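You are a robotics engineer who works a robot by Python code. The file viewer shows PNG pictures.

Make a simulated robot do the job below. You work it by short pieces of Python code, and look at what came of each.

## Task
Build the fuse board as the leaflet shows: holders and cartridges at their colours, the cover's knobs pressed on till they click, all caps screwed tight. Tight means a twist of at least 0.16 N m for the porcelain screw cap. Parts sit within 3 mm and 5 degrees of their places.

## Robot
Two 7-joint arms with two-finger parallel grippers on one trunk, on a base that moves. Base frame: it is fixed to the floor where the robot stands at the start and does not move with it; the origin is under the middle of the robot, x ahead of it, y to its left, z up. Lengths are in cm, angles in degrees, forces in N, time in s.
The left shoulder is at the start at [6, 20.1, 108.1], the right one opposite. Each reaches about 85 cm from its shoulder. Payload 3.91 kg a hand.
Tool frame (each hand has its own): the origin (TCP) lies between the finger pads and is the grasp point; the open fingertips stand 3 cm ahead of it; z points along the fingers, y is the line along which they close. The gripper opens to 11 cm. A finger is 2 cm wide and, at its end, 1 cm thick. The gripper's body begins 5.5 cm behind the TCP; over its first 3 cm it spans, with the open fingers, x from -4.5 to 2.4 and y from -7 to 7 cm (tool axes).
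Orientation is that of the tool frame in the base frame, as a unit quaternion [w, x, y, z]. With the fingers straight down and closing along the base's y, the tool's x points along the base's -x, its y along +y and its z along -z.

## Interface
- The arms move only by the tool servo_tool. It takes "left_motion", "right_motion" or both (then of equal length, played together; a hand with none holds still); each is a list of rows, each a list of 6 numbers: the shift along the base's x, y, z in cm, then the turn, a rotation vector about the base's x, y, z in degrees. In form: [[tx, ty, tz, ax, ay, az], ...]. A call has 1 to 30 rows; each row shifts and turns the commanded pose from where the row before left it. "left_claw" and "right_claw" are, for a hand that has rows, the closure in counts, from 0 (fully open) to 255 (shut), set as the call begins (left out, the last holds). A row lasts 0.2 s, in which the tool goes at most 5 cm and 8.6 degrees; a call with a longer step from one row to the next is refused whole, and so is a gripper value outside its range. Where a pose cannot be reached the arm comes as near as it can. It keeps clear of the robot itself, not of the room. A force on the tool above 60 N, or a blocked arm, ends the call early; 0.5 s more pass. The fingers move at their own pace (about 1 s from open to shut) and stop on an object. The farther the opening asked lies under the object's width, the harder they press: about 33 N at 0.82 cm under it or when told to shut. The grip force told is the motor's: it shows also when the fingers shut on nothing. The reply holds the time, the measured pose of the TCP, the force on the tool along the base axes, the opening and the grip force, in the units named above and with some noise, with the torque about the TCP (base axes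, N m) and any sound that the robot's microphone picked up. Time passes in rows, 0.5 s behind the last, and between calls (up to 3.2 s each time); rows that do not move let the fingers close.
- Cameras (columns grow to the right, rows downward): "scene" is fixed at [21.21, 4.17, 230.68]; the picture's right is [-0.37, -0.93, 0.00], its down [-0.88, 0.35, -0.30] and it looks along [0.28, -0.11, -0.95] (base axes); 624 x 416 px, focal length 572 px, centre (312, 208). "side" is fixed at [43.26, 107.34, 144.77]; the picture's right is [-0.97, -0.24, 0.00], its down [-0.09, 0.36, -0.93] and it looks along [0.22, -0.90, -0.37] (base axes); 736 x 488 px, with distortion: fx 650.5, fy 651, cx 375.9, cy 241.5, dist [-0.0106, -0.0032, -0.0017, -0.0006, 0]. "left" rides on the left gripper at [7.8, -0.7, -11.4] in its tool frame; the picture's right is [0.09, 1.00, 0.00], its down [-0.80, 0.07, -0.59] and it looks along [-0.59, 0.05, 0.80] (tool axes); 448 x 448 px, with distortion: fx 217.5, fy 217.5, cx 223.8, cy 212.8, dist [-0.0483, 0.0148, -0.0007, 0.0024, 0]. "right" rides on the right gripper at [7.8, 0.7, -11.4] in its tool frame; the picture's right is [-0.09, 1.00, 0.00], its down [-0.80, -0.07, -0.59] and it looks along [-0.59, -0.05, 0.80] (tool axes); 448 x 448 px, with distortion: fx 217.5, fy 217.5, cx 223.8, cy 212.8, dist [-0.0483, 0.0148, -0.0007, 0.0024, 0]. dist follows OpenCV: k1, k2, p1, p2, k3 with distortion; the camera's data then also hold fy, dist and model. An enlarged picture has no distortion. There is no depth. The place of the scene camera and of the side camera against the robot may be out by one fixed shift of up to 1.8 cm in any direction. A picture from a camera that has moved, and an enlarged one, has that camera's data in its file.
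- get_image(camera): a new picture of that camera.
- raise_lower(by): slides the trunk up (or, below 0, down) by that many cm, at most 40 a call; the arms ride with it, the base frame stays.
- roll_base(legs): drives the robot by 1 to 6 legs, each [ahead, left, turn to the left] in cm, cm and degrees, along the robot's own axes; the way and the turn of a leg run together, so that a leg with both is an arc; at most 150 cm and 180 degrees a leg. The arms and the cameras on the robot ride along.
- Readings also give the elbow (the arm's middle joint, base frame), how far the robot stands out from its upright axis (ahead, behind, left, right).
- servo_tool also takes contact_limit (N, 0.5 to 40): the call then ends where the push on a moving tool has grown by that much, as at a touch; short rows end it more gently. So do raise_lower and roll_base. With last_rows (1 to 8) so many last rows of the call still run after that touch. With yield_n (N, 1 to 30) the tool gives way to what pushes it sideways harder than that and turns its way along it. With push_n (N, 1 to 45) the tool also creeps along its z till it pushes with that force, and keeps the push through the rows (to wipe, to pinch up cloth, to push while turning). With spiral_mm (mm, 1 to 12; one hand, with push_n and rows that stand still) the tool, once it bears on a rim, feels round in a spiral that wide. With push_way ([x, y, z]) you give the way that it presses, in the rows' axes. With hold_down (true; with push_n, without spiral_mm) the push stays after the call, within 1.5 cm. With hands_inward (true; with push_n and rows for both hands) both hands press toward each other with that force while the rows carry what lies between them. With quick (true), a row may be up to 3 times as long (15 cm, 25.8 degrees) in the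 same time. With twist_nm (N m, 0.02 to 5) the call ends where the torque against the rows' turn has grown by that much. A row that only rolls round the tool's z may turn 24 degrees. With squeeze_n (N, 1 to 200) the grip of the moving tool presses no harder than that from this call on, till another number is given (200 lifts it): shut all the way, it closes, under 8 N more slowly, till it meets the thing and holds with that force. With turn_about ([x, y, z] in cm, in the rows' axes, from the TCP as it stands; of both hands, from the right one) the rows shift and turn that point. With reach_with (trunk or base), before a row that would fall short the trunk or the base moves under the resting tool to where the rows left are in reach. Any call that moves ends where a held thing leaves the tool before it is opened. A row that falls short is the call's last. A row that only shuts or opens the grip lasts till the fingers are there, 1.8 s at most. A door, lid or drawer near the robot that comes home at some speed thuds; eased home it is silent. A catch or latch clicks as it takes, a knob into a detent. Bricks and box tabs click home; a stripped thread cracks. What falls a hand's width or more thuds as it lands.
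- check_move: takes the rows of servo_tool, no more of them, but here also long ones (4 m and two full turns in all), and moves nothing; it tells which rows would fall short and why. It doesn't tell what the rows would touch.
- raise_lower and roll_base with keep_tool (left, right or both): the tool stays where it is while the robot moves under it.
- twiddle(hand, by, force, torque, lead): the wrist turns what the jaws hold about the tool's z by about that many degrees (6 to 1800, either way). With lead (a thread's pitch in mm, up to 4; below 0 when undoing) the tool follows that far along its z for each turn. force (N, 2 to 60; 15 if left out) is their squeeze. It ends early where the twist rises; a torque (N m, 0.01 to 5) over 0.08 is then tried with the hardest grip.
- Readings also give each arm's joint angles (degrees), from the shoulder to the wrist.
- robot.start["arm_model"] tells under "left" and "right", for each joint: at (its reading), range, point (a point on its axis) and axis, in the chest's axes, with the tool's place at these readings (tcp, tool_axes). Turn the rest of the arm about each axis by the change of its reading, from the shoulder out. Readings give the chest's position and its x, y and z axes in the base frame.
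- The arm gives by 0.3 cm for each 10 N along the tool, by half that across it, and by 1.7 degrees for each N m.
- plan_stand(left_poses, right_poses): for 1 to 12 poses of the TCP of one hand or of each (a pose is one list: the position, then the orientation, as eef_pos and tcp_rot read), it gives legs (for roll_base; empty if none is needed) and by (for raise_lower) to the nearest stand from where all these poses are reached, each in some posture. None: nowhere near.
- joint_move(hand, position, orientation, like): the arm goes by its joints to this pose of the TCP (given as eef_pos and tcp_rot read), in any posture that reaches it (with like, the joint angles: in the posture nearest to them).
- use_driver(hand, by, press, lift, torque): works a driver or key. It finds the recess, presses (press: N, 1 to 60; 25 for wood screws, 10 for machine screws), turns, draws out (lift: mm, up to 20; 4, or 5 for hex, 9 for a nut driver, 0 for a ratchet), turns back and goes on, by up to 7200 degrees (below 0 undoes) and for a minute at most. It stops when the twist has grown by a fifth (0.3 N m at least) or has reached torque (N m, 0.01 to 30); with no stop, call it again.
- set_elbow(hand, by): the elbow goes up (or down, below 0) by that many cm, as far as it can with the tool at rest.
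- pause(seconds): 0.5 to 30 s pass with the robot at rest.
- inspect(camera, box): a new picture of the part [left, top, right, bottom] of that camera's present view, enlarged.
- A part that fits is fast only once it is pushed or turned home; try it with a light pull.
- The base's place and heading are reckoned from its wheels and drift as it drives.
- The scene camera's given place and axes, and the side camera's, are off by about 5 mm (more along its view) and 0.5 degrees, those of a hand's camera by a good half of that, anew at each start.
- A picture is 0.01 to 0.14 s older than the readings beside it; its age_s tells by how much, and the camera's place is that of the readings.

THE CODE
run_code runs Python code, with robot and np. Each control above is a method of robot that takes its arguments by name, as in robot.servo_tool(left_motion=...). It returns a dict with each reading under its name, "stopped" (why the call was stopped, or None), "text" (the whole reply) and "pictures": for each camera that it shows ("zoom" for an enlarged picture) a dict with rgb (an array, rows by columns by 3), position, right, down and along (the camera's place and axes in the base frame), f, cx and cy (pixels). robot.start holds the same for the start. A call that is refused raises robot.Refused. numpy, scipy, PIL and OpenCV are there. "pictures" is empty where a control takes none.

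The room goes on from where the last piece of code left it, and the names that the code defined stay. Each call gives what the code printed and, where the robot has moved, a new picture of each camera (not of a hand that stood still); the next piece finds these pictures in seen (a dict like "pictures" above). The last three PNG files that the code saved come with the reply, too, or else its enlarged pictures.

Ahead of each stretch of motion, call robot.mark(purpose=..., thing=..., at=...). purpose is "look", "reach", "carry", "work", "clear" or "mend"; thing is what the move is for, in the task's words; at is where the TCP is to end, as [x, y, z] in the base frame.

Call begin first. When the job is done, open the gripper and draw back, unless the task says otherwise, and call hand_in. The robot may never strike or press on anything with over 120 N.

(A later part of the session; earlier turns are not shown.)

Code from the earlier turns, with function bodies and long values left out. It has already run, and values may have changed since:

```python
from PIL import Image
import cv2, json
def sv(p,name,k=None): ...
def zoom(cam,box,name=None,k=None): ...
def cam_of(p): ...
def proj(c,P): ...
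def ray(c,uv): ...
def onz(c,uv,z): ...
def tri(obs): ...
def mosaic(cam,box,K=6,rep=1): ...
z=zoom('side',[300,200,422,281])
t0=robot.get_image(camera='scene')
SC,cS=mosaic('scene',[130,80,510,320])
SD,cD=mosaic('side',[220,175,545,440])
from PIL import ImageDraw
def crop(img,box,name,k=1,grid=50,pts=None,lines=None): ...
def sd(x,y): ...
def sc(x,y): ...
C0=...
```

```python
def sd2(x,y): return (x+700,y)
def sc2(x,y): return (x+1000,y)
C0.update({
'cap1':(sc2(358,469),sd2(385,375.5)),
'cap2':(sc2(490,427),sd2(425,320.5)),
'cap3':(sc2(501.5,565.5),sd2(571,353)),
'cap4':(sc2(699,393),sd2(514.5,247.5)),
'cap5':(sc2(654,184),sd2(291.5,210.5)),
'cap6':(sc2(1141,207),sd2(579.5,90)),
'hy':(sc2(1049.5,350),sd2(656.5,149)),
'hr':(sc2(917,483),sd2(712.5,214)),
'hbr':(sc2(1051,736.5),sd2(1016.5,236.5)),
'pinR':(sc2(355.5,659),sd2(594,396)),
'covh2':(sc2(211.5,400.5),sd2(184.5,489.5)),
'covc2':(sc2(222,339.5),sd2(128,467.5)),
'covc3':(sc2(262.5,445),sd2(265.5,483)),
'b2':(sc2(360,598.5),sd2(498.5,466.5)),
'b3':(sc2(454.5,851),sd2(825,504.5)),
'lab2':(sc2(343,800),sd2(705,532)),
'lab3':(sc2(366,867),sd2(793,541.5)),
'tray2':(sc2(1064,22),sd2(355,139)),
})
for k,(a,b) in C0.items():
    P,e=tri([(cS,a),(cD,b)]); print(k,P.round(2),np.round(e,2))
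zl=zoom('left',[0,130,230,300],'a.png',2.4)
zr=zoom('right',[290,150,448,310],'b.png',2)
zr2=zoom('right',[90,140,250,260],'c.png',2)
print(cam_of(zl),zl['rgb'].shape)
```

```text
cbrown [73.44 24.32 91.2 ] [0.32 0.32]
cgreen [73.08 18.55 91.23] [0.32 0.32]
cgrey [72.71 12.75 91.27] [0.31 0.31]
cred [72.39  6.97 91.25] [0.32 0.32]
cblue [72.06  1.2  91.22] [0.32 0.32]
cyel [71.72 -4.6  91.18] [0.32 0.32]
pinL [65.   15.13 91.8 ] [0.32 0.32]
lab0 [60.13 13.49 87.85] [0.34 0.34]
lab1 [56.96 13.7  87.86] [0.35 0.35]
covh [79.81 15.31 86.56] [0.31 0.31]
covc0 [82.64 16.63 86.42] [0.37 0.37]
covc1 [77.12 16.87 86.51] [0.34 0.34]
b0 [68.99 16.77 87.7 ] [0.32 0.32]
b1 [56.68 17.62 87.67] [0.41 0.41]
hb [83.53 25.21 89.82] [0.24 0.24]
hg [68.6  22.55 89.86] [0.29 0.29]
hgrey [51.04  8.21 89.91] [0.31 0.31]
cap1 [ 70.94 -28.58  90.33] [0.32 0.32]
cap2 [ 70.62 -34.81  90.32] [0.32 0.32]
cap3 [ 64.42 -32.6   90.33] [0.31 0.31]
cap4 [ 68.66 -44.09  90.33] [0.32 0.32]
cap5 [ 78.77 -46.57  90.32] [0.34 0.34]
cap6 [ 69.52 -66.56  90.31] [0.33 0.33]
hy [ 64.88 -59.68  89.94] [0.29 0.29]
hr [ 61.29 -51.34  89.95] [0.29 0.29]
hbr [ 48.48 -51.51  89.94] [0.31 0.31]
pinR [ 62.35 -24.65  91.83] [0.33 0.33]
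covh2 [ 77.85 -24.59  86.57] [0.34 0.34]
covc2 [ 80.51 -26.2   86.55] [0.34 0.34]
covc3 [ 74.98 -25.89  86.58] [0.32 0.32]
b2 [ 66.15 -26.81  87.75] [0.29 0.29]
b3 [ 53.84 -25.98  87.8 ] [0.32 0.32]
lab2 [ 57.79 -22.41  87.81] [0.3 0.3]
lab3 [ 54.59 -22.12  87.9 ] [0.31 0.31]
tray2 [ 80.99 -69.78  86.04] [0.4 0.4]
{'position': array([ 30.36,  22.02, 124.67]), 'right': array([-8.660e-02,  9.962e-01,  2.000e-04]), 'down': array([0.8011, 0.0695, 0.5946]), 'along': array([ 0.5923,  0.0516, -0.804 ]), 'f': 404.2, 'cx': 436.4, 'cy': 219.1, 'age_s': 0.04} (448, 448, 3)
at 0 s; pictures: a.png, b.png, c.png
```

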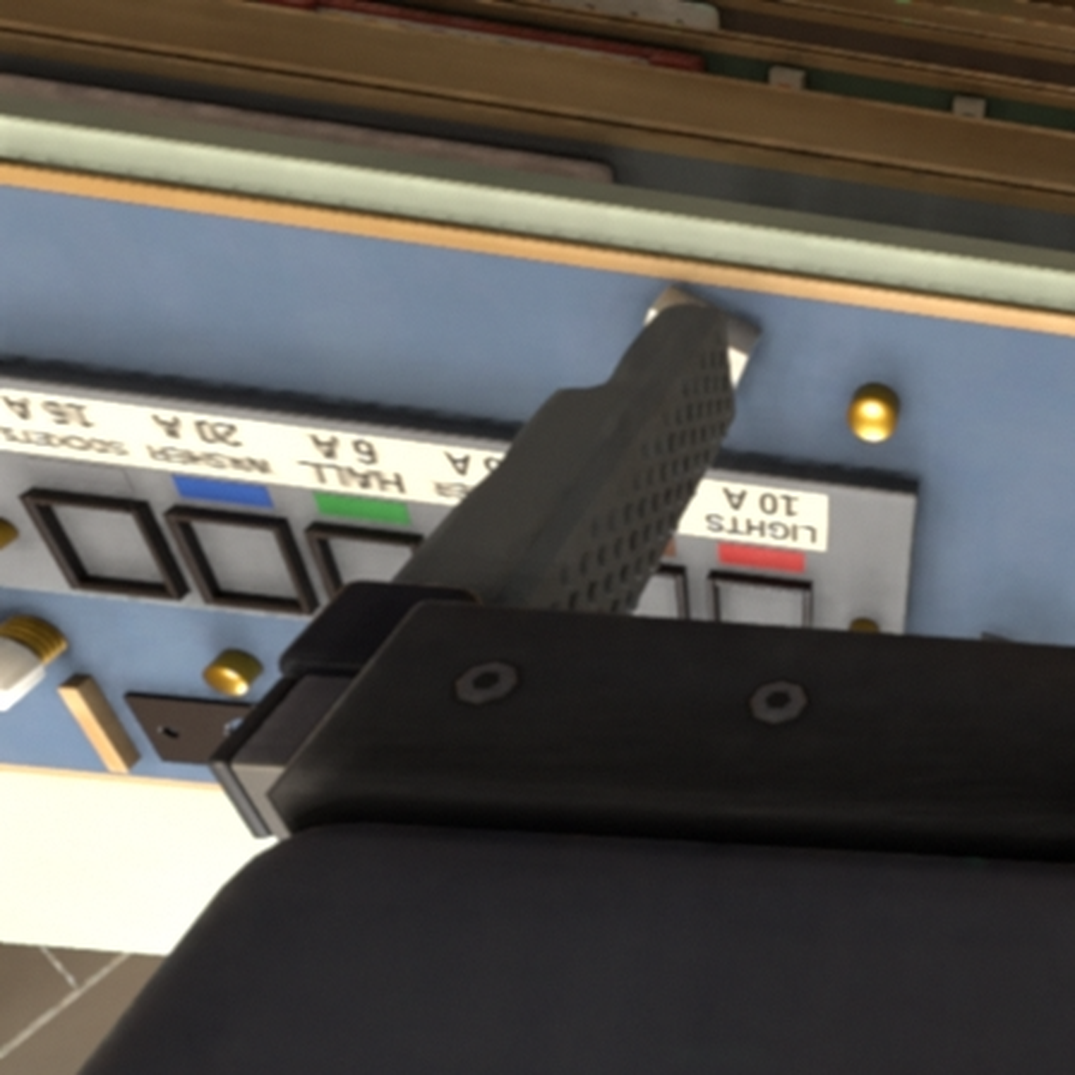

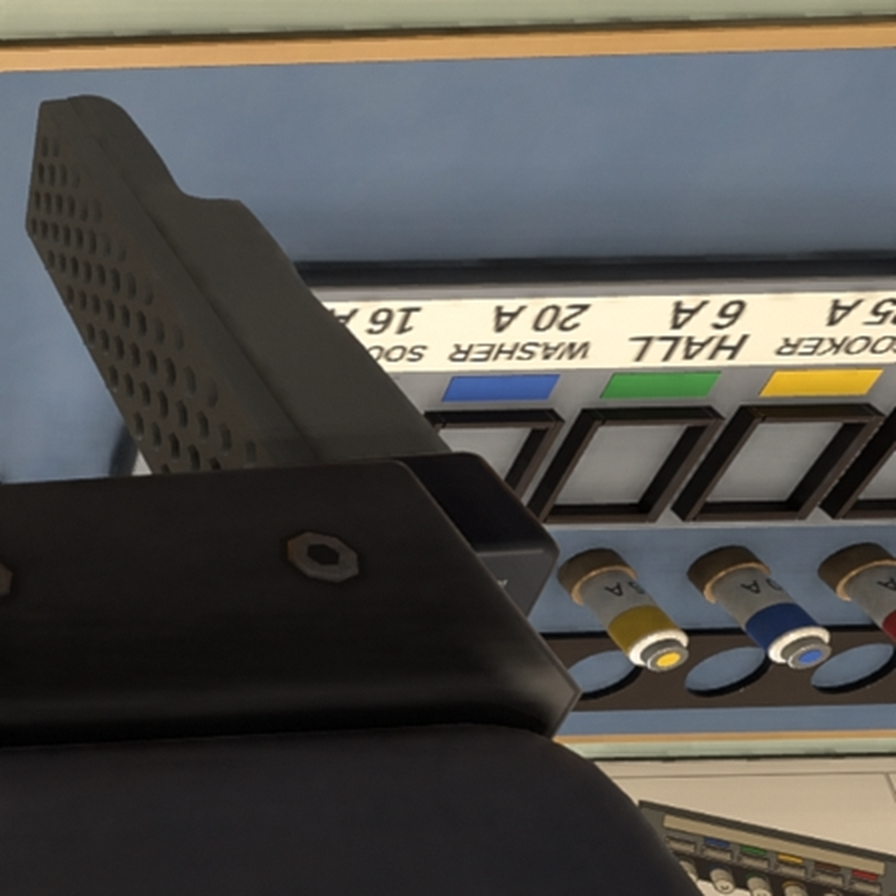

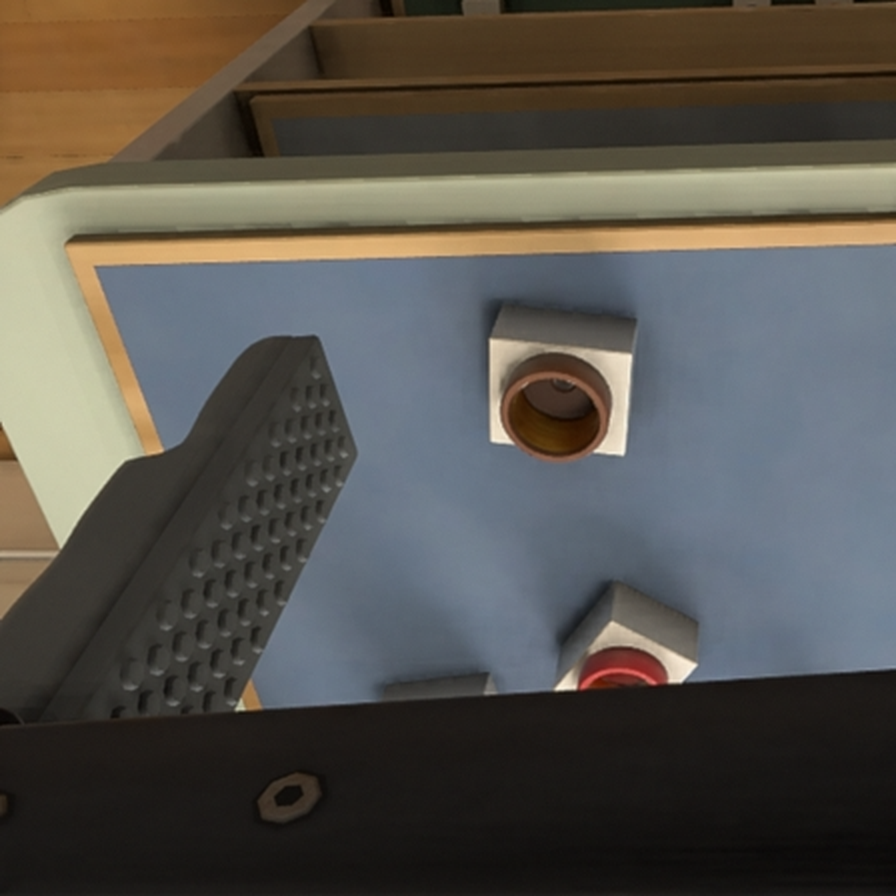

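```python
from scipy.optimize import least_squares
from scipy.spatial.transform import Rotation as Rot
def Rq(q): return Rot.from_quat([q[1],q[2],q[3],q[0]]).as_matrix()
def adj(c,p):
    R=Rot.from_rotvec(np.radians(p[3:6])).as_matrix(); d=dict(c)
    d['position']=c['position']+p[:3]
    for k in('right','down','along'): d[k]=R@c[k]
    return d
names=list(C0)
groups={'cart':['cbrown','cgreen','cgrey','cred','cblue','cyel'],'pin':['pinL','pinR'],'lab':['lab0','lab1','lab2','lab3'],'cov':['covh','covh2','covc0','covc1','covc2','covc3'],'h':['hb','hg','hgrey','hy','hr','hbr'],'cap':['cap%d'%i for i in range(1,7)]}
P0=np.array([tri([(cS,C0[k][0]),(cD,C0[k][1])])[0] for k in names])
def res(x):
    a=adj(cS,x[:6]);b=adj(cD,x[6:12]);P=x[12:].reshape(-1,3)
    r=[(proj(a,P)-np.array([C0[k][0] for k in names])).ravel()/0.7,(proj(b,P)-np.array([C0[k][1] for k in names])).ravel()/0.7]
    for g in groups.values():
        z=P[[names.index(k) for k in g],2]; r.append((z-z.mean())/0.01)
    r.append(x[:12]/0.5)
    return np.concatenate(r)
s=least_squares(res,np.r_[np.zeros(12),P0.ravel()],loss='soft_l1')
print(s.x[:12].round(2)); cS1=adj(cS,s.x[:6]);cD1=adj(cD,s.x[6:12]);PW=dict(zip(names,s.x[12:].reshape(-1,3)))
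for k in names: print(k,PW[k].round(2),(proj(cS1,PW[k])[0]-C0[k][0]).round(1),(proj(cD1,PW[k])[0]-C0[k][1]).round(1))
print(np.linalg.norm(PW['pinL']-PW['pinR']),np.linalg.norm(PW['covh']-PW['covh2']))
for i in range(3):
    r=robot.get_image(camera='right'); print(r.keys(), r['pictures']['right']['position'],r['pictures']['right']['along'])
for uv,z in [((350,359),25),((350,359),15),((300,372),20),((400,368),20)]: print(onz(cam_of(robot.start['pictures']['scene']),uv,z))
```

```text
[ 0.06 -0.06 -0.06  0.29  0.35 -0.02 -0.06  0.06  0.06  0.01 -0.06 -0.11]
cbrown [72.76 24.9  91.54] [0.1 0.4] [-0.2 -0.1]
cgreen [72.4  19.13 91.55] [0.3 0. ] [-0.1  0.2]
cgrey [72.04 13.35 91.55] [ 0.5 -0.1] [-0.1  0.8]
cred [71.7   7.6  91.55] [0.1 0.1] [-0.1  0.1]
cblue [71.36  1.86 91.54] [-0.2  0.1] [ 0.  -0.5]
cyel [71.   -3.89 91.54] [-0.5  0. ] [ 0.2 -1.6]
pinL [64.38 15.72 92.1 ] [0.1 0.1] [-0.1  0.1]
lab0 [59.52 14.1  88.16] [0.2 0.3] [-0.2  0.1]
lab1 [56.37 14.3  88.16] [0.4 0.5] [-0.4  0.1]
covh [79.08 15.92 86.9 ] [ 0.3 -0.6] [0.2 1.2]
covc0 [81.82 17.28 86.89] [-0.2  1.2] [-0.2 -2.4]
covc1 [76.38 17.49 86.89] [0.1 0.4] [-0.2 -0.2]
b0 [68.33 17.38 88.05] [-0.1 -0.2] [0.1 0. ]
b1 [56.03 18.25 88.  ] [0.3 3.5] [-0.6 -0.1]
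hb [82.84 25.76 90.21] [-0.7 -3.3] [0.6 0.1]
hg [67.97 23.12 90.21] [-0.3 -1. ] [0.4 0.2]
hgrey [50.49  8.83 90.21] [-0.4 -0.5] [ 0.4 -0.2]
cap1 [ 70.2  -27.77  90.61] [0.1 0. ] [-0.   0.1]
cap2 [ 69.87 -33.95  90.61] [-0.  0.] [ 0.  -0.1]
cap3 [ 63.72 -31.78  90.61] [-0.1 -0.1] [ 0.1 -0.1]
cap4 [ 67.9  -43.19  90.61] [ 0. -0.] [0.  0.1]
cap5 [ 77.93 -45.62  90.61] [0.2 0.3] [-0.3 -0. ]
cap6 [ 68.71 -65.46  90.61] [0.1 0.2] [-0.2 -0. ]
hy [ 64.12 -58.68  90.21] [-0.1 -0.6] [0.5 0.7]
hr [ 60.58 -50.42  90.21] [-0.  -0.5] [0.3 0.6]
hbr [ 47.84 -50.61  90.21] [0.  0.2] [-0.2 -0.1]
pinR [ 61.68 -23.89  92.09] [0.1 0.5] [-0.3 -0.2]
covh2 [ 77.06 -23.77  86.89] [0.2 0.2] [-0.2  0.1]
covc2 [ 79.68 -25.36  86.89] [-0.1 -0.1] [ 0.1 -0.1]
covc3 [ 74.21 -25.08  86.89] [-0.  -0.3] [0.2 0.3]
b2 [ 65.44 -26.01  88.05] [-0.2 -0.8] [0.6 0.2]
b3 [ 53.21 -25.22  88.08] [0. 0.] [-0. -0.]
lab2 [ 57.13 -21.62  88.16] [-0.8 -0.4] [ 0.7 -1. ]
lab3 [ 53.97 -21.38  88.16] [ 0.  -0.3] [0.2 0.3]
tray2 [ 80.06 -68.58  86.39] [0.3 1.1] [-1.4 -0.3]
39.70394891909624 39.745377171923856
dict_keys(['stopped', 'text', 'taken', 'pictures']) [ 28.47 -43.37 123.56] [ 0.5916 -0.0521 -0.8045]
dict_keys(['stopped', 'text', 'taken', 'pictures']) [ 28.47 -43.37 123.56] [ 0.5916 -0.0521 -0.8045]
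dict_keys(['stopped', 'text', 'taken', 'pictures']) [ 28.47 -43.37 123.56] [ 0.5916 -0.0521 -0.8045]
[ 25.95391811 -12.00239266  25.        ]
[ 26.18456368 -12.78868169  15.        ]
[28.5611767   5.79997093 20.        ]
[ 16.60714351 -27.67021028  20.        ]
at 0 s; pictures: none, as the robot has not moved
```

```python
def Rdown(yaw):
    # tool pointing down; yaw=0: tool x=-X, y=+Y
    return Rot.from_euler('z',yaw,degrees=True).as_matrix()@np.diag([-1.,1,-1])
def qR(R):
    q=Rot.from_matrix(R).as_quat(); return [q[3],q[0],q[1],q[2]]
def pose(p,yaw): return [float(v) for v in list(p)+qR(Rdown(yaw))]
Lp=[pose([82.8,25.8,90],0),pose([68,23,90],0),pose([50.5,8.8,90],0),pose([62,-18.5,92],90),pose([78,-4,89.5],90),pose([50.5,16,89.5],0),pose([82.8,25.8,100],0)]
Rp=[pose([64,-58.7,90],0),pose([68.7,-65.5,92],0),pose([78,-45.6,92],0),pose([47.8,-50.6,90],0),pose([64,10.3,93],90),pose([64,10.3,102],0),pose([68.7,-65.5,100],0)]
r=robot.plan_stand(left_poses=Lp,right_poses=Rp); print(r['text'])
zoom('scene',[200,240,470,416],'a.png',1.6)
zoom('side',[480,250,736,488],'b.png',1.3)
zoom('right',[130,0,448,200],'c.png',2)
```

```text
legs: None
by: None
at 0 s; pictures: scene, side, a.png, b.png, c.png
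```

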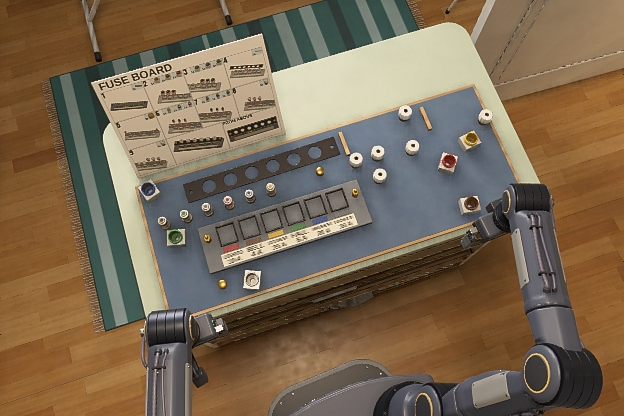

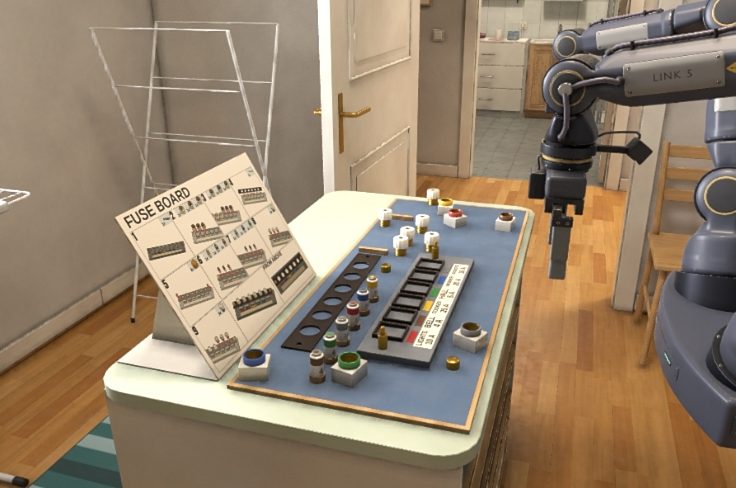

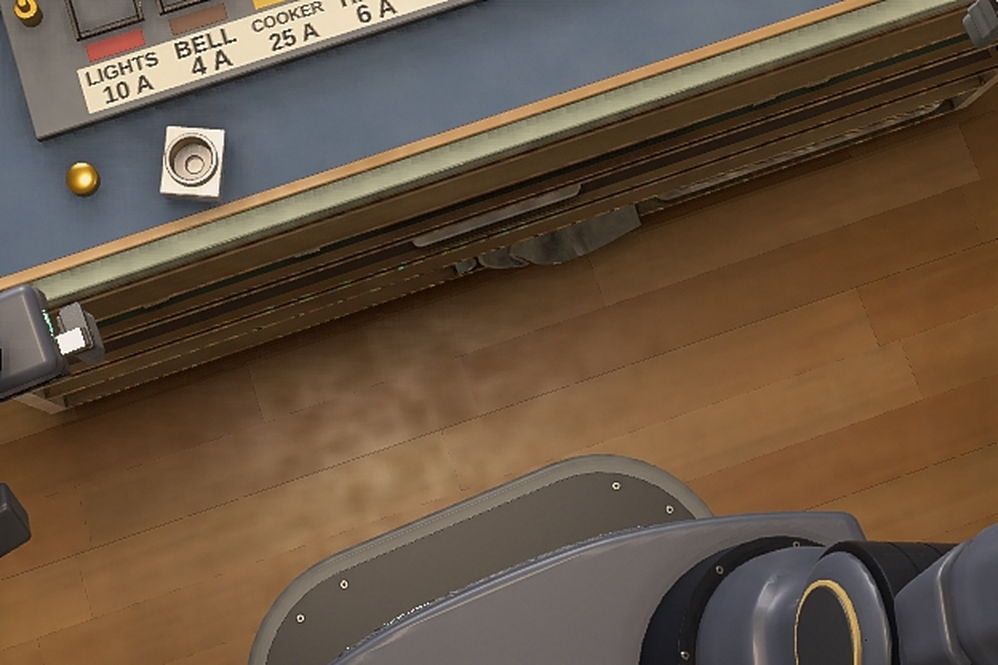

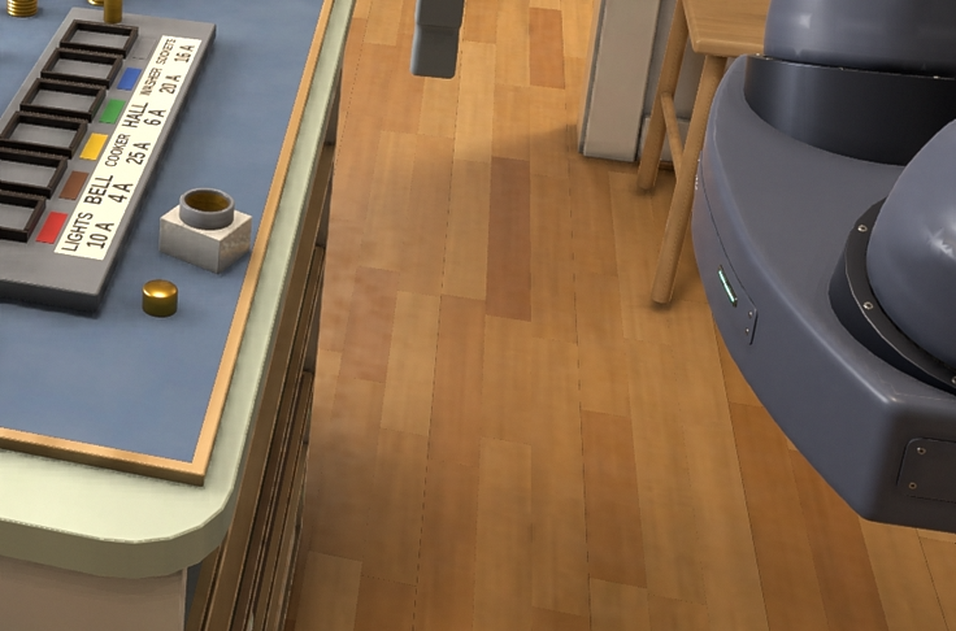

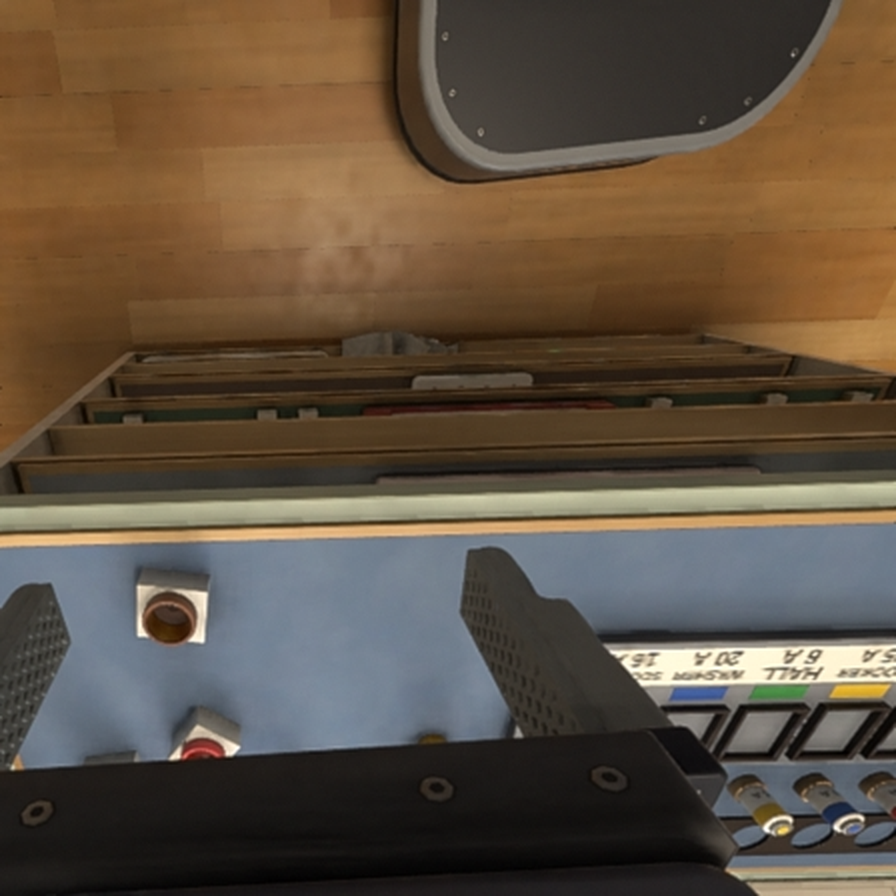

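```python
zs=zoom('scene',[200,240,470,416]); zr=zoom('right',[130,0,448,200])
cs=cam_of(zs); cr=cam_of(zr)
# base screws
for a,b in [((616,485),(481,132)),((669,509),(452,92)),((344,583),(703,120)),((300,618),(748,101))]:
    print(tri([(cs,np.array(a)/1.6),(cr,np.array(b)/2)]))
for uv in [(460,182),(560,174),(650,160)]: print('base low edge',onz(cr,np.array(uv)/2,3),onz(cr,np.array(uv)/2,0))
for uv in [(135,352),(380,333),(700,332)]: print('cab foot',onz(cr,np.array(uv)/2,0),onz(cr,np.array(uv)/2,8))
for uv in [(62,411),(560,264),(955,112),(470,276)]: print('cab foot s',onz(cs,np.array(uv)/1.6,0),onz(cs,np.array(uv)/1.6,8))
for uv in [(60,305),(500,160),(960,10)]: print('top edge',onz(cs,np.array(uv)/1.6,84))
for uv in [(600,455),(450,500),(320,563)]: print('base',onz(cs,np.array(uv)/1.6,25))
for L_,R_ in [(Lp,None),(None,Rp),(Lp[1:6],Rp),(Lp,[Rp[0]]+Rp[2:6])]:
    kw={}
    if L_: kw['left_poses']=L_
    if R_: kw['right_poses']=R_
    print(robot.plan_stand(**kw)['text'])
```

```text
(array([ 20.82611187, -16.30968414,  25.71366872]), [np.float64(0.46786542733916714), np.float64(0.46786542733916175)])
(array([ 16.9631451 , -20.10532355,  25.5076337 ]), [np.float64(0.5202592278111657), np.float64(0.5202592278111664)])
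(array([22.11585229, 10.48998924, 25.52798462]), [np.float64(0.521121130613407), np.float64(0.5211211306134076)])
(array([20.80552454, 15.36349442, 25.38629656]), [np.float64(0.48612897507902103), np.float64(0.48612897507902125)])
base low edge [ 24.10250633 -12.69082002   3.        ] [ 23.99382616 -11.92740313   0.        ]
base low edge [24.48310337  2.73164545  3.        ] [24.38389393  3.87883304  0.        ]
base low edge [23.99995965 16.2121961   3.        ] [23.88872773 17.69483203  0.        ]
cab foot [ 43.31892353 -69.27779466   0.        ] [ 42.35751702 -67.60037189   8.        ]
cab foot [ 44.16679771 -24.18265147   0.        ] [ 43.15049485 -25.42495309   8.        ]
cab foot [ 4.90510662e+01  3.37524641e+01 -1.42108547e-14] [47.71852715 28.75910284  8.        ]
cab foot s [50.18166992 32.88070812  0.        ] [49.1769302  31.88501857  8.        ]
cab foot s [ 4.47734213e+01 -2.23547296e+01  2.84217094e-14] [ 43.95624003 -21.43484998   8.        ]
cab foot s [ 43.89237383 -69.61323557   0.        ] [ 43.10574737 -67.05442733   8.        ]
cab foot s [ 47.21463202 -12.79490125   0.        ] [ 46.31278939 -12.20655718   8.        ]
top edge [46.39342585 20.24899249 84.        ]
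top edge [ 44.42896731 -11.63283633  84.        ]
top edge [ 42.17897079 -46.38007542  84.        ]
base [ 24.34410435 -15.96699808  25.        ]
base [25.82806812 -1.31117763 25.        ]
base [25.10995271 12.01033578 25.        ]
legs: [[15.0, 0.0, 0.0], [0.0, 0.0, -30.0]]
by: 0.0
legs: [[15.0, -7.5, 0.0], [0.0, 0.0, 15.0]]
by: 0.0
legs: None
by: None
legs: None
by: None
at 0 s; pictures: scene, side, 069_zoom.png, 070_zoom.png
```

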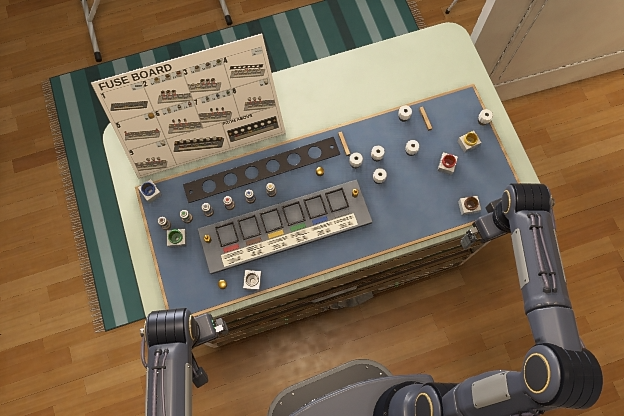

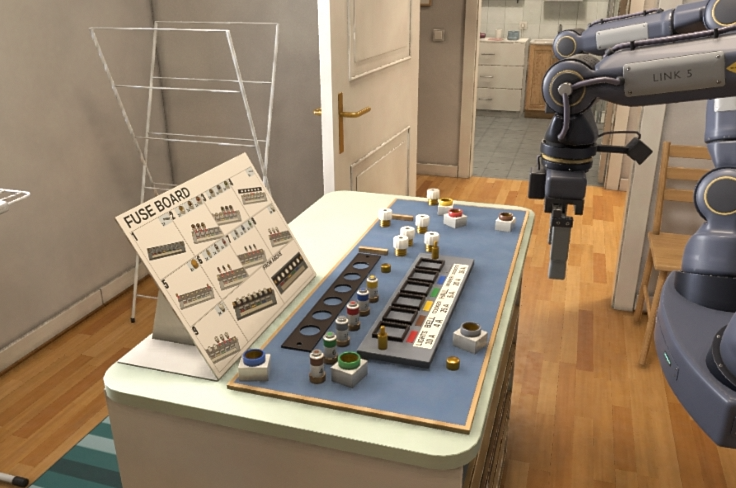

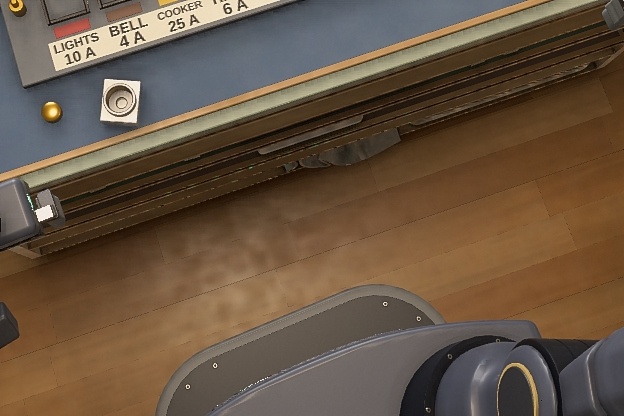

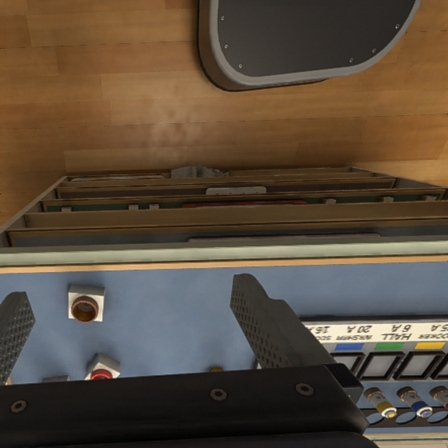

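```python
AM=robot.start['arm_model']
def fk(hand,q,chest=None):
    m=AM[hand]; R=np.eye(3); t=np.zeros(3); pts=[]
    for i in range(7):
        a=np.array(m['axis'][i]);a=a/np.linalg.norm(a);p=np.array(m['point'][i])
        pts.append(R@p+t)
        Ri=Rot.from_rotvec(a*np.radians(q[i]-m['at'][i])).as_matrix()
        t=t+R@(p-Ri@p); R=R@Ri
    return R@np.array(m['tcp'])+t, R@np.array(m['tool_axes']).T, np.array(pts)
def ik(hand,p,Rg,chest,q0=None,w=0.003):
    m=AM[hand]; q0=np.array(m['at'] if q0 is None else q0,float); lo,hi=np.array(m['range']).T
    def f(q):
        a,R,_=fk(hand,q); return np.r_[a+chest-p,np.degrees(Rot.from_matrix(R@Rg.T).as_rotvec())*0.3,w*(q-q0)]
    s=least_squares(f,np.clip(q0,lo+1,hi-1),bounds=(lo,hi)); return s.x,np.linalg.norm(s.fun[:6])
ch=np.array([16,-5,108.06])
for h,PP in(('left',Lp),('right',Rp)):
    for p in PP:
        q,e=ik(h,np.array(p[:3]),Rq(p[3:]),ch); print(h,p[:3],q.round(0),round(e,2),(fk(h,q)[2][3]+ch).round(0))
S=robot.start
def chk(hand,wps,shift=(0,0,0),st=None):
    st=st or S
    p=np.array(st[hand+'_eef_pos']);R=Rq(st[hand+'_tcp_rot']);rows=[]
    for w,yaw in wps:
        w=np.array(w,float)+shift;Rg=Rdown(yaw)
        rows.append([float(v) for v in np.r_[w-p,np.degrees(Rot.from_matrix(Rg@R.T).as_rotvec())]]);p=w;R=Rg
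    return robot.check_move(**{hand+'_motion':rows})['text']
sh=np.array([-16,5,0])
for yaw in(90,-90):
    print(yaw,chk('right',[([60.5,-50,98],yaw/2),([60.5,-50,90],yaw/2),([60.5,-50,98],yaw/2),([64,10.3,98],yaw),([64,10.3,92],yaw)],sh))
print(chk('right',[([68.7,-65.5,98],0),([68.7,-65.5,92],0),([68.7,-65.5,98],0),([78,-45.6,98],0),([78,-45.6,92],0),([78,-45.6,100],0),([64,10.3,100],0),([64,10.3,95],0)],sh))
print(chk('left',[([82.8,25.8,98],0),([82.8,25.8,90],0),([82.8,25.8,98],0),([62,-18.5,98],90),([62,-18.5,92],90),([62,-18.5,98],90),([78,-4,98],90),([78,-4,89],90)],sh))
```

```text
left [82.8, 25.8, 90.0] [  8.  67.  -1.  36. -20.  75.  -4.] 0.01 [ 53.  24. 119.]
left [68.0, 23.0, 90.0] [  5.  42.  -4.  88. -23.  49.   7.] 0.0 [ 45.  26. 131.]
left [50.5, 8.8, 90.0] [-21.  32.  -9. 126. -30.  31.  40.] 0.0 [ 38.  19. 137.]
left [62.0, -18.5, 92.0] [-51.  66. -20.  72.   4.  57. 128.] 0.01 [ 41.  -2. 129.]
left [78.0, -4.0, 89.5] [-24.  72. -16.  48.  -4.  67. 111.] 0.01 [ 51.   6. 122.]
left [50.5, 16.0, 89.5] [ -9.  27. -11. 128. -32.  29.  28.] 0.0 [ 37.  23. 137.]
left [82.8, 25.8, 100.0] [  5.  63.  -1.  28. -19.  88.  -5.] 0.01 [ 52.  23. 122.]
right [64.0, -58.7, 90.0] [ 34.  43.  -3.  68. -17.  58. -29.] 0.0 [ 41. -46. 127.]
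right [68.7, -65.5, 92.0] [ 38.  56.  -1.  35. -15.  76. -36.] 0.01 [ 44. -48. 120.]
right [78.0, -45.6, 92.0] [ 17.  57.  -3.  46. -18.  71. -13.] 0.0 [ 49. -39. 122.]
right [47.8, -50.6, 90.0] [ 35.  20.  -8. 112. -20.  36. -27.] 0.0 [ 31. -42. 136.]
right [64.0, 10.3, 93.0] [-33.  68.  13.  63. -30.  66. -34.] 0.0 [ 48. -13. 126.]
right [64.0, 10.3, 102.0] [-42.  61.  -1.  58. -15.  75.  48.] 0.0 [ 44. -12. 130.]
right [68.7, -65.5, 100.0] [ 35.  53.  -1.  28. -15.  87. -37.] 0.01 [ 44. -47. 122.]
90 every row is in reach
-90 every row is in reach
every row is in reach
every row is in reach
at 0 s; pictures: scene, side
```

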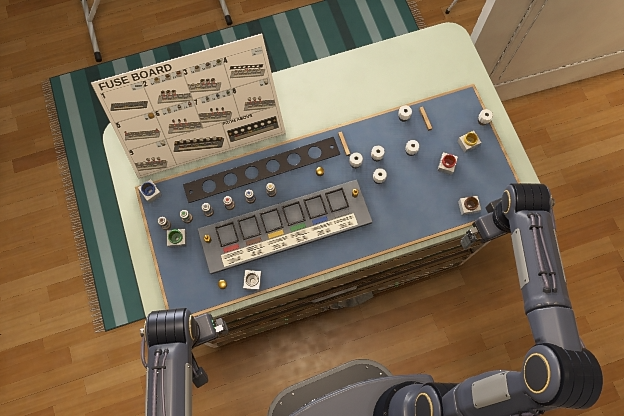

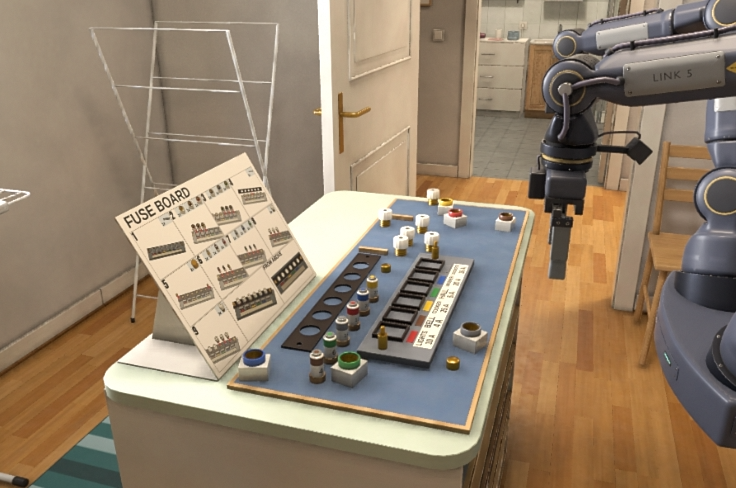

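```python
crop(SC,[420,830,800,1060],'a.png',3.2,20)
crop(SD,[880,770,1220,1070],'b.png',3.4,20)
crop(SC,[660,1120,810,1280],'c.png',5,20)
```

```text
at 0 s; pictures: a.png, b.png, c.png
```

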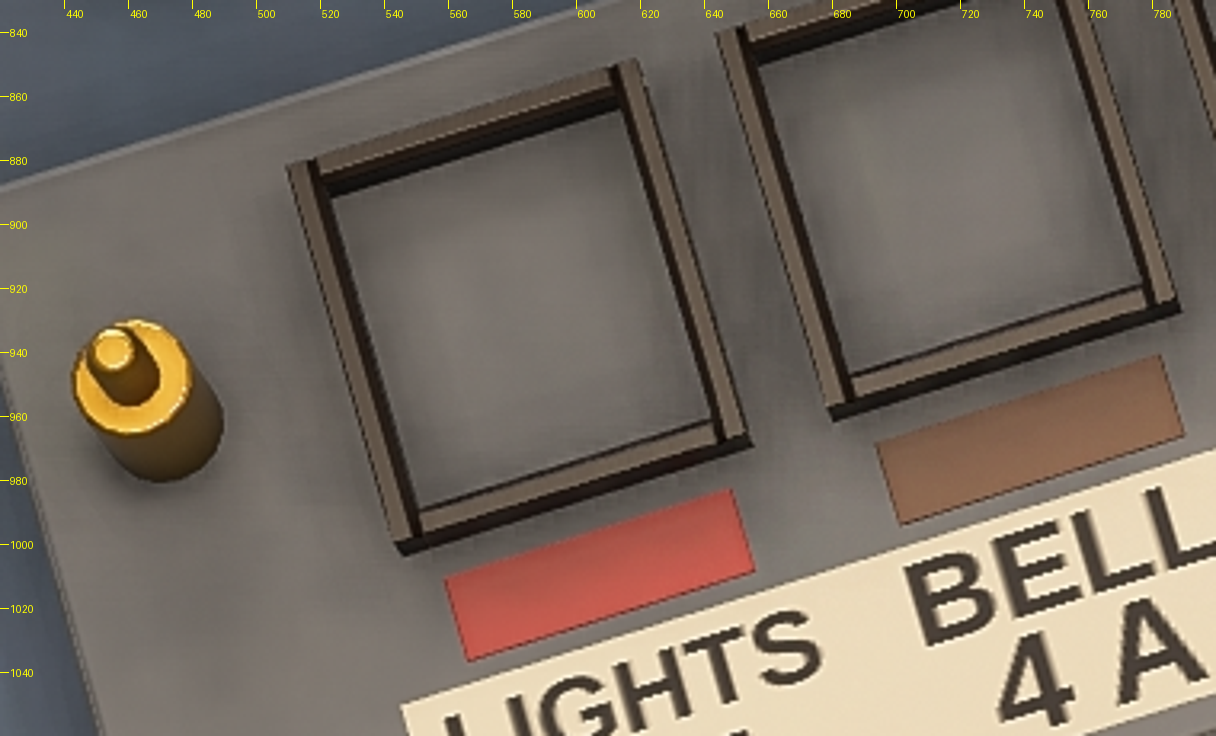

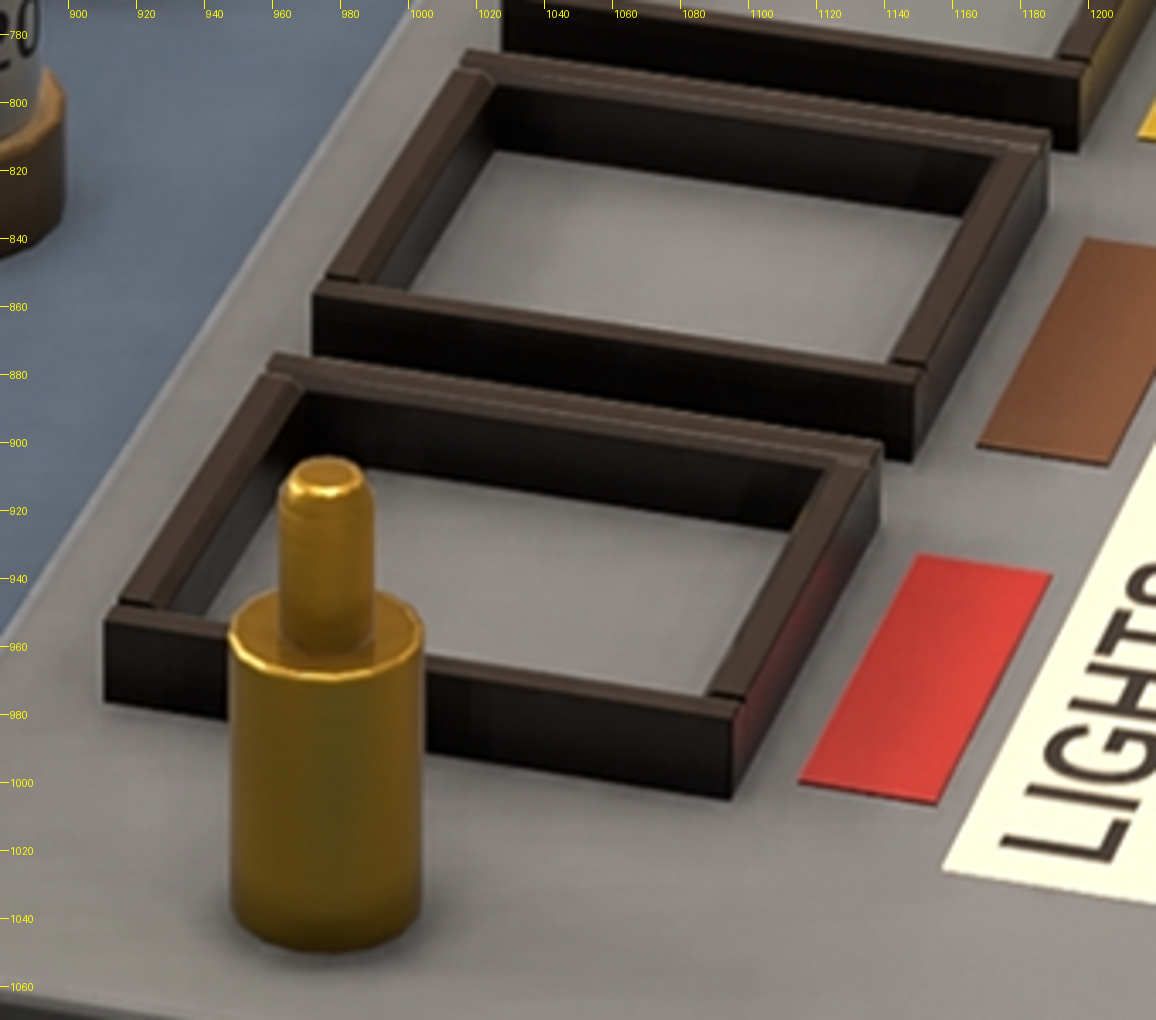

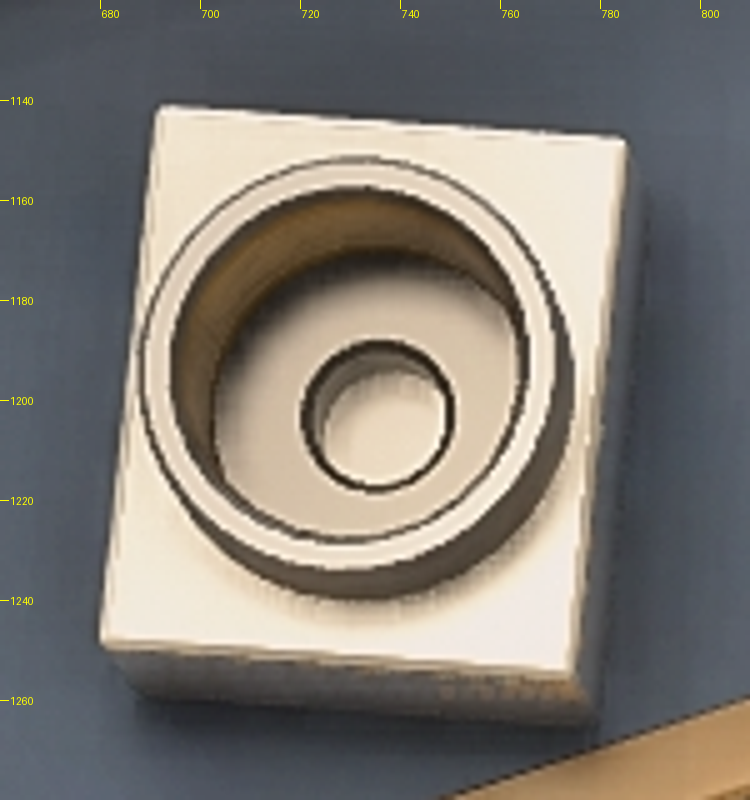

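```python
from scipy.ndimage import map_coordinates
def Rz(a): return Rot.from_euler('z',a,degrees=True).as_matrix()
def seg(a,b,n=12,m=0.1):
    a=np.array(a,float);b=np.array(b,float);t=np.linspace(m,1-m,n)[:,None];d=(b-a)/np.linalg.norm(b-a)
    return np.c_[a+(b-a)*t,np.tile(d,(n,1))]
def circ(c,r,n=40,a0=0,a1=360):
    t=np.radians(np.linspace(a0,a1,n,endpoint=False));z=0*t
    return np.c_[c[0]+r*np.cos(t),c[1]+r*np.sin(t),c[2]+z,-np.sin(t),np.cos(t),z]
def silh(c,r,z0,z1,eye,n=8):
    d=eye[:2]-np.array(c[:2]);D=np.linalg.norm(d);a=np.arctan2(d[1],d[0]);b=np.arccos(min(r/D,1))
    return np.vstack([seg([c[0]+r*np.cos(a+s*b),c[1]+r*np.sin(a+s*b),z0],[c[0]+r*np.cos(a+s*b),c[1]+r*np.sin(a+s*b),z1],n) for s in(1,-1)])
def rect(cx,cy,lx,ly,z,n=12,m=0.1):
    P=[[cx+sx*lx/2,cy+sy*ly/2,z] for sx,sy in((1,1),(1,-1),(-1,-1),(-1,1))]
    return np.vstack([seg(P[i],P[(i+1)%4],n,m) for i in range(4)])
def verts(lx,ly,z0,z1,n=6,cx=0,cy=0): return np.vstack([seg([cx+sx*lx/2,cy+sy*ly/2,z0],[cx+sx*lx/2,cy+sy*ly/2,z1],n,0.15) for sx in(1,-1) for sy in(1,-1)])
def hidden(P,eye,prims):
    d=eye-P;d/=np.linalg.norm(d,axis=1)[:,None];h=np.zeros(len(P),bool)
    for s in np.r_[np.arange(0.06,1,0.06),np.arange(1,9,0.15)]:
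        Q=P+d*s
        for pr in prims:
            if pr[0]=='b': h|=np.all((Q>np.array(pr[1])+0.02)&(Q<np.array(pr[2])-0.02),1)
            else: h|=(np.hypot(Q[:,0]-pr[1][0],Q[:,1]-pr[1][1])<pr[2]-0.02)&(Q[:,2]>pr[3]+0.02)&(Q[:,2]<pr[4]-0.02)
    return h
def m_holder(d,eye):
    lx,ly,H,Ht,ro,ri=d
    E=np.vstack([rect(0,0,lx,ly,H),verts(lx,ly,0,H),rect(0,0,lx,ly,0,6),circ([0,0,Ht],ro),circ([0,0,Ht],ri),circ([0,0,H],ro,24),silh([0,0],ro,H,Ht,eye,4)])
    return E,[('b',[-lx/2,-ly/2,0],[lx/2,ly/2,H]),('c',[0,0],ro,H-0.1,Ht)]
def prep(img,s=0.8): return cv2.GaussianBlur(np.sqrt(img.astype(np.float32)+8)*16,(0,0),s)
def find_edges(I,uv,nrm,w):
    s=np.arange(-w-1,w+1.01,0.5)
    X=uv[:,0,None]+nrm[:,0,None]*s-0.5;Y=uv[:,1,None]+nrm[:,1,None]*s-0.5
    V=0
    for o in(-1.5,0,1.5):
        V=V+np.stack([map_coordinates(I[...,k],[Y+o*nrm[:,0,None],X-o*nrm[:,1,None]],order=1,mode='nearest') for k in range(3)],-1)/3
    G=np.linalg.norm(V[:,2:]-V[:,:-2],axis=-1);s=s[1:-1]
    pk=np.zeros_like(G,bool);pk[:,1:-1]=(G[:,1:-1]>=G[:,2:])&(G[:,1:-1]>G[:,:-2])
    i=np.argmax(G*pk*np.exp(-0.5*(s/(0.7*w))**2),1).clip(1,len(s)-2);j=np.arange(len(i))
    a,b,c=G[j,i-1],G[j,i],G[j,i+1];off=s[i]+0.5*np.clip(0.5*(a-c)/np.minimum(a-2*b+c,-1e-6),-1,1)
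    ok=pk[j,i]&(b>2.5)&(uv[:,0]>3)&(uv[:,1]>3)&(uv[:,0]<I.shape[1]-3)&(uv[:,1]<I.shape[0]-3)
    return off,ok,b
def place(model,d,R,t,c):
    eye=R.T@(c['position']-t);E,pr=model(d,eye)
    return E[:,:3]@R.T+t,E[:,3:]@R.T,E,pr,eye
def fit(fn,x0,views,ws=(6,4,2.5,2),prior=None,verbose=False):
    # fn(x)-> list of (model,dims,R,t); views: list of (prepped image, cam or function(x), mask fn or None)
    x=np.array(x0,float)
    for w in ws:
        ob=[]
        for vi,(I,c,mk) in enumerate(views):
            cc=c(x) if callable(c) else c
            for k,(m,d,R,t) in enumerate(fn(x)):
                P,T,E,pr,eye=place(m,d,R,t,cc);vis=~hidden(E[:,:3],eye,pr)&((P-cc['position'])@cc['along']>1)
                uv=proj(cc,P);tn=proj(cc,P+T*0.01)-uv;tn/=np.linalg.norm(tn,axis=1)[:,None]+1e-12;n=np.c_[-tn[:,1],tn[:,0]]
                off,ok,g=find_edges(I,uv,n,w);ok&=vis
                if mk is not None: ok&=mk(uv,P)
                if ok.any(): ob.append((vi,k,ok,(uv+n*off[:,None])[ok],n[ok],np.minimum(g[ok]/12,1)**0.5))
        def f(x):
            L=fn(x);cs=[v[1](x) if callable(v[1]) else v[1] for v in views];r=[]
            for vi,k,ok,u,n,wt in ob:
                P=place(*L[k],cs[vi])[0][ok];r.append(((proj(cs[vi],P)-u)*n).sum(1)*wt)
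            if prior is not None: r.append(prior(x))
            return np.concatenate(r)
        s=least_squares(f,x,loss='soft_l1',f_scale=0.5,diff_step=None,x_scale='jac');x=s.x
    return x,dict(n=len(s.fun),med=float(np.median(abs(s.fun))),ob=ob)
def overlay(img,c,things,name=None,k=3,pad=15,box=None,col=(255,0,255)):
    U=[]
    for m,d,R,t in things:
        P,T,E,pr,eye=place(m,d,R,t,c);vis=~hidden(E[:,:3],eye,pr);U.append(proj(c,P[vis]))
    U=np.vstack(U)
    if box is None: box=[U[:,0].min()-pad,U[:,1].min()-pad,U[:,0].max()+pad,U[:,1].max()+pad]
    im=crop(img,box,None,k,0);d=ImageDraw.Draw(im)
    for u in U:
        x,y=(u[0]-int(box[0]))*k,(u[1]-int(box[1]))*k;d.ellipse([x-1,y-1,x+1,y+1],fill=col)
    if name: im.save(name)
    return im
def sheet(ims,name,cols=3):
    w=max(i.width for i in ims);h=max(i.height for i in ims);o=Image.new('RGB',(w*cols,h*((len(ims)+cols-1)//cols)))
    for n,i in enumerate(ims): o.paste(i,(w*(n%cols),h*(n//cols)))
    o.save(name)
IS,ID=prep(SC),prep(SD)
# first guesses from top corners in the scene mosaic
HC={'grey':[(691.5,1141),(785,1147.5),(775,1254),(680,1248)],'green':[(221,904),(329,896),(331,986),(222,994)],'blue':[(47,645),(123,596),(182,682),(104,725)],
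'red':[(1880,436),(1966,460),(1940,553),(1853,530)],'yellow':[(1971,350),(2064,305),(2107,374),(2014,419)],'brown':[(1980,712),(2085,695),(2106,778),(2001,795)]}
for k,v in HC.items():
    P=np.array([onz(cS1,u,89.0) for u in v]);e=np.roll(P,-1,0)-P
    print(k,P.mean(0).round(2),np.linalg.norm(e,axis=1).round(2),np.degrees(np.arctan2(e[:,1],e[:,0])).round(1))
for a,b in [((1940,553),(1412,262)),((1931,569),(1412,317)),((680,1248),(1399/0.8*0.8+0,0))][:2]: print(tri([(cS1,a),(cD1,b)]))
```

```text
grey [50.47  8.87 89.  ] [3.93 4.48 3.95 4.51] [-115.9  154.3   64.5  -26. ]
green [67.93 23.21 89.  ] [4.61 3.97 4.62 3.96] [-107.5  163.1   72.4  -16.9]
blue [82.74 25.86 89.  ] [3.88 4.94 3.79 4.64] [ -75.9 -165.8   99.4   15.5]
red [ 60.51 -50.34  89.  ] [3.92 4.66 3.92 4.73] [-129.   139.6   52.   -40.4]
yellow [ 64.11 -58.52  89.  ] [4.89 3.76 4.85 3.74] [ -85.1 -176.    94.8    4.5]
brown [ 47.86 -50.59  89.  ] [4.69 3.82 4.65 3.82] [-102.4  166.9   77.6  -12.6]
(array([ 59.28474043, -51.02725325,  87.52497738]), [np.float64(1.343774047073317), np.float64(1.3437740470733102)])
(array([ 59.3000995 , -51.30203751,  84.92838786]), [np.float64(1.2435835328242335), np.float64(1.2435835328242333)])
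at 0 s; pictures: none, as the robot has not moved
```

```python
HN=['red','brown','yellow','green','blue','grey']
H0={'grey':(50.47,8.85,-25.8),'green':(67.95,23.15,72.5),'blue':(82.78,25.82,14.5),'red':(60.55,-50.4,-40),'yellow':(64.1,-58.6,94.8),'brown':(47.85,-50.6,77.6)}
def fnH(x): return [(m_holder,x[:6],Rz(x[9+3*i]),np.array([x[7+3*i],x[8+3*i],x[6]])) for i in range(6)]
x0=np.r_[4.6,3.85,2.4,3.7,1.7,1.42,86.5,np.ravel([H0[k] for k in HN])]
xH,inf=fit(fnH,x0,[(IS,cS1,None),(ID,cD1,None)],ws=(7,5,3,2,2))
print(xH[:7].round(3),xH[7:].reshape(-1,3).round(2),inf['n'],inf['med'])
T=fnH(xH)
sheet([overlay(SC,cS1,[t],k=2.4) for t in T],'a.png'); sheet([overlay(SD,cD1,[t],k=1.8) for t in T],'b.png')
```

```text
[ 4.547  3.945  2.464  3.713  1.708  1.483 86.504] [[ 60.58 -50.45 -40.1 ]
 [ 47.83 -50.65  77.56]
 [ 64.16 -58.72  93.83]
 [ 67.96  23.23  73.48]
 [ 82.86  25.86  15.41]
 [ 50.46   8.88 -25.7 ]] 2019 0.39622552091750285
at 0 s; pictures: a.png, b.png
```

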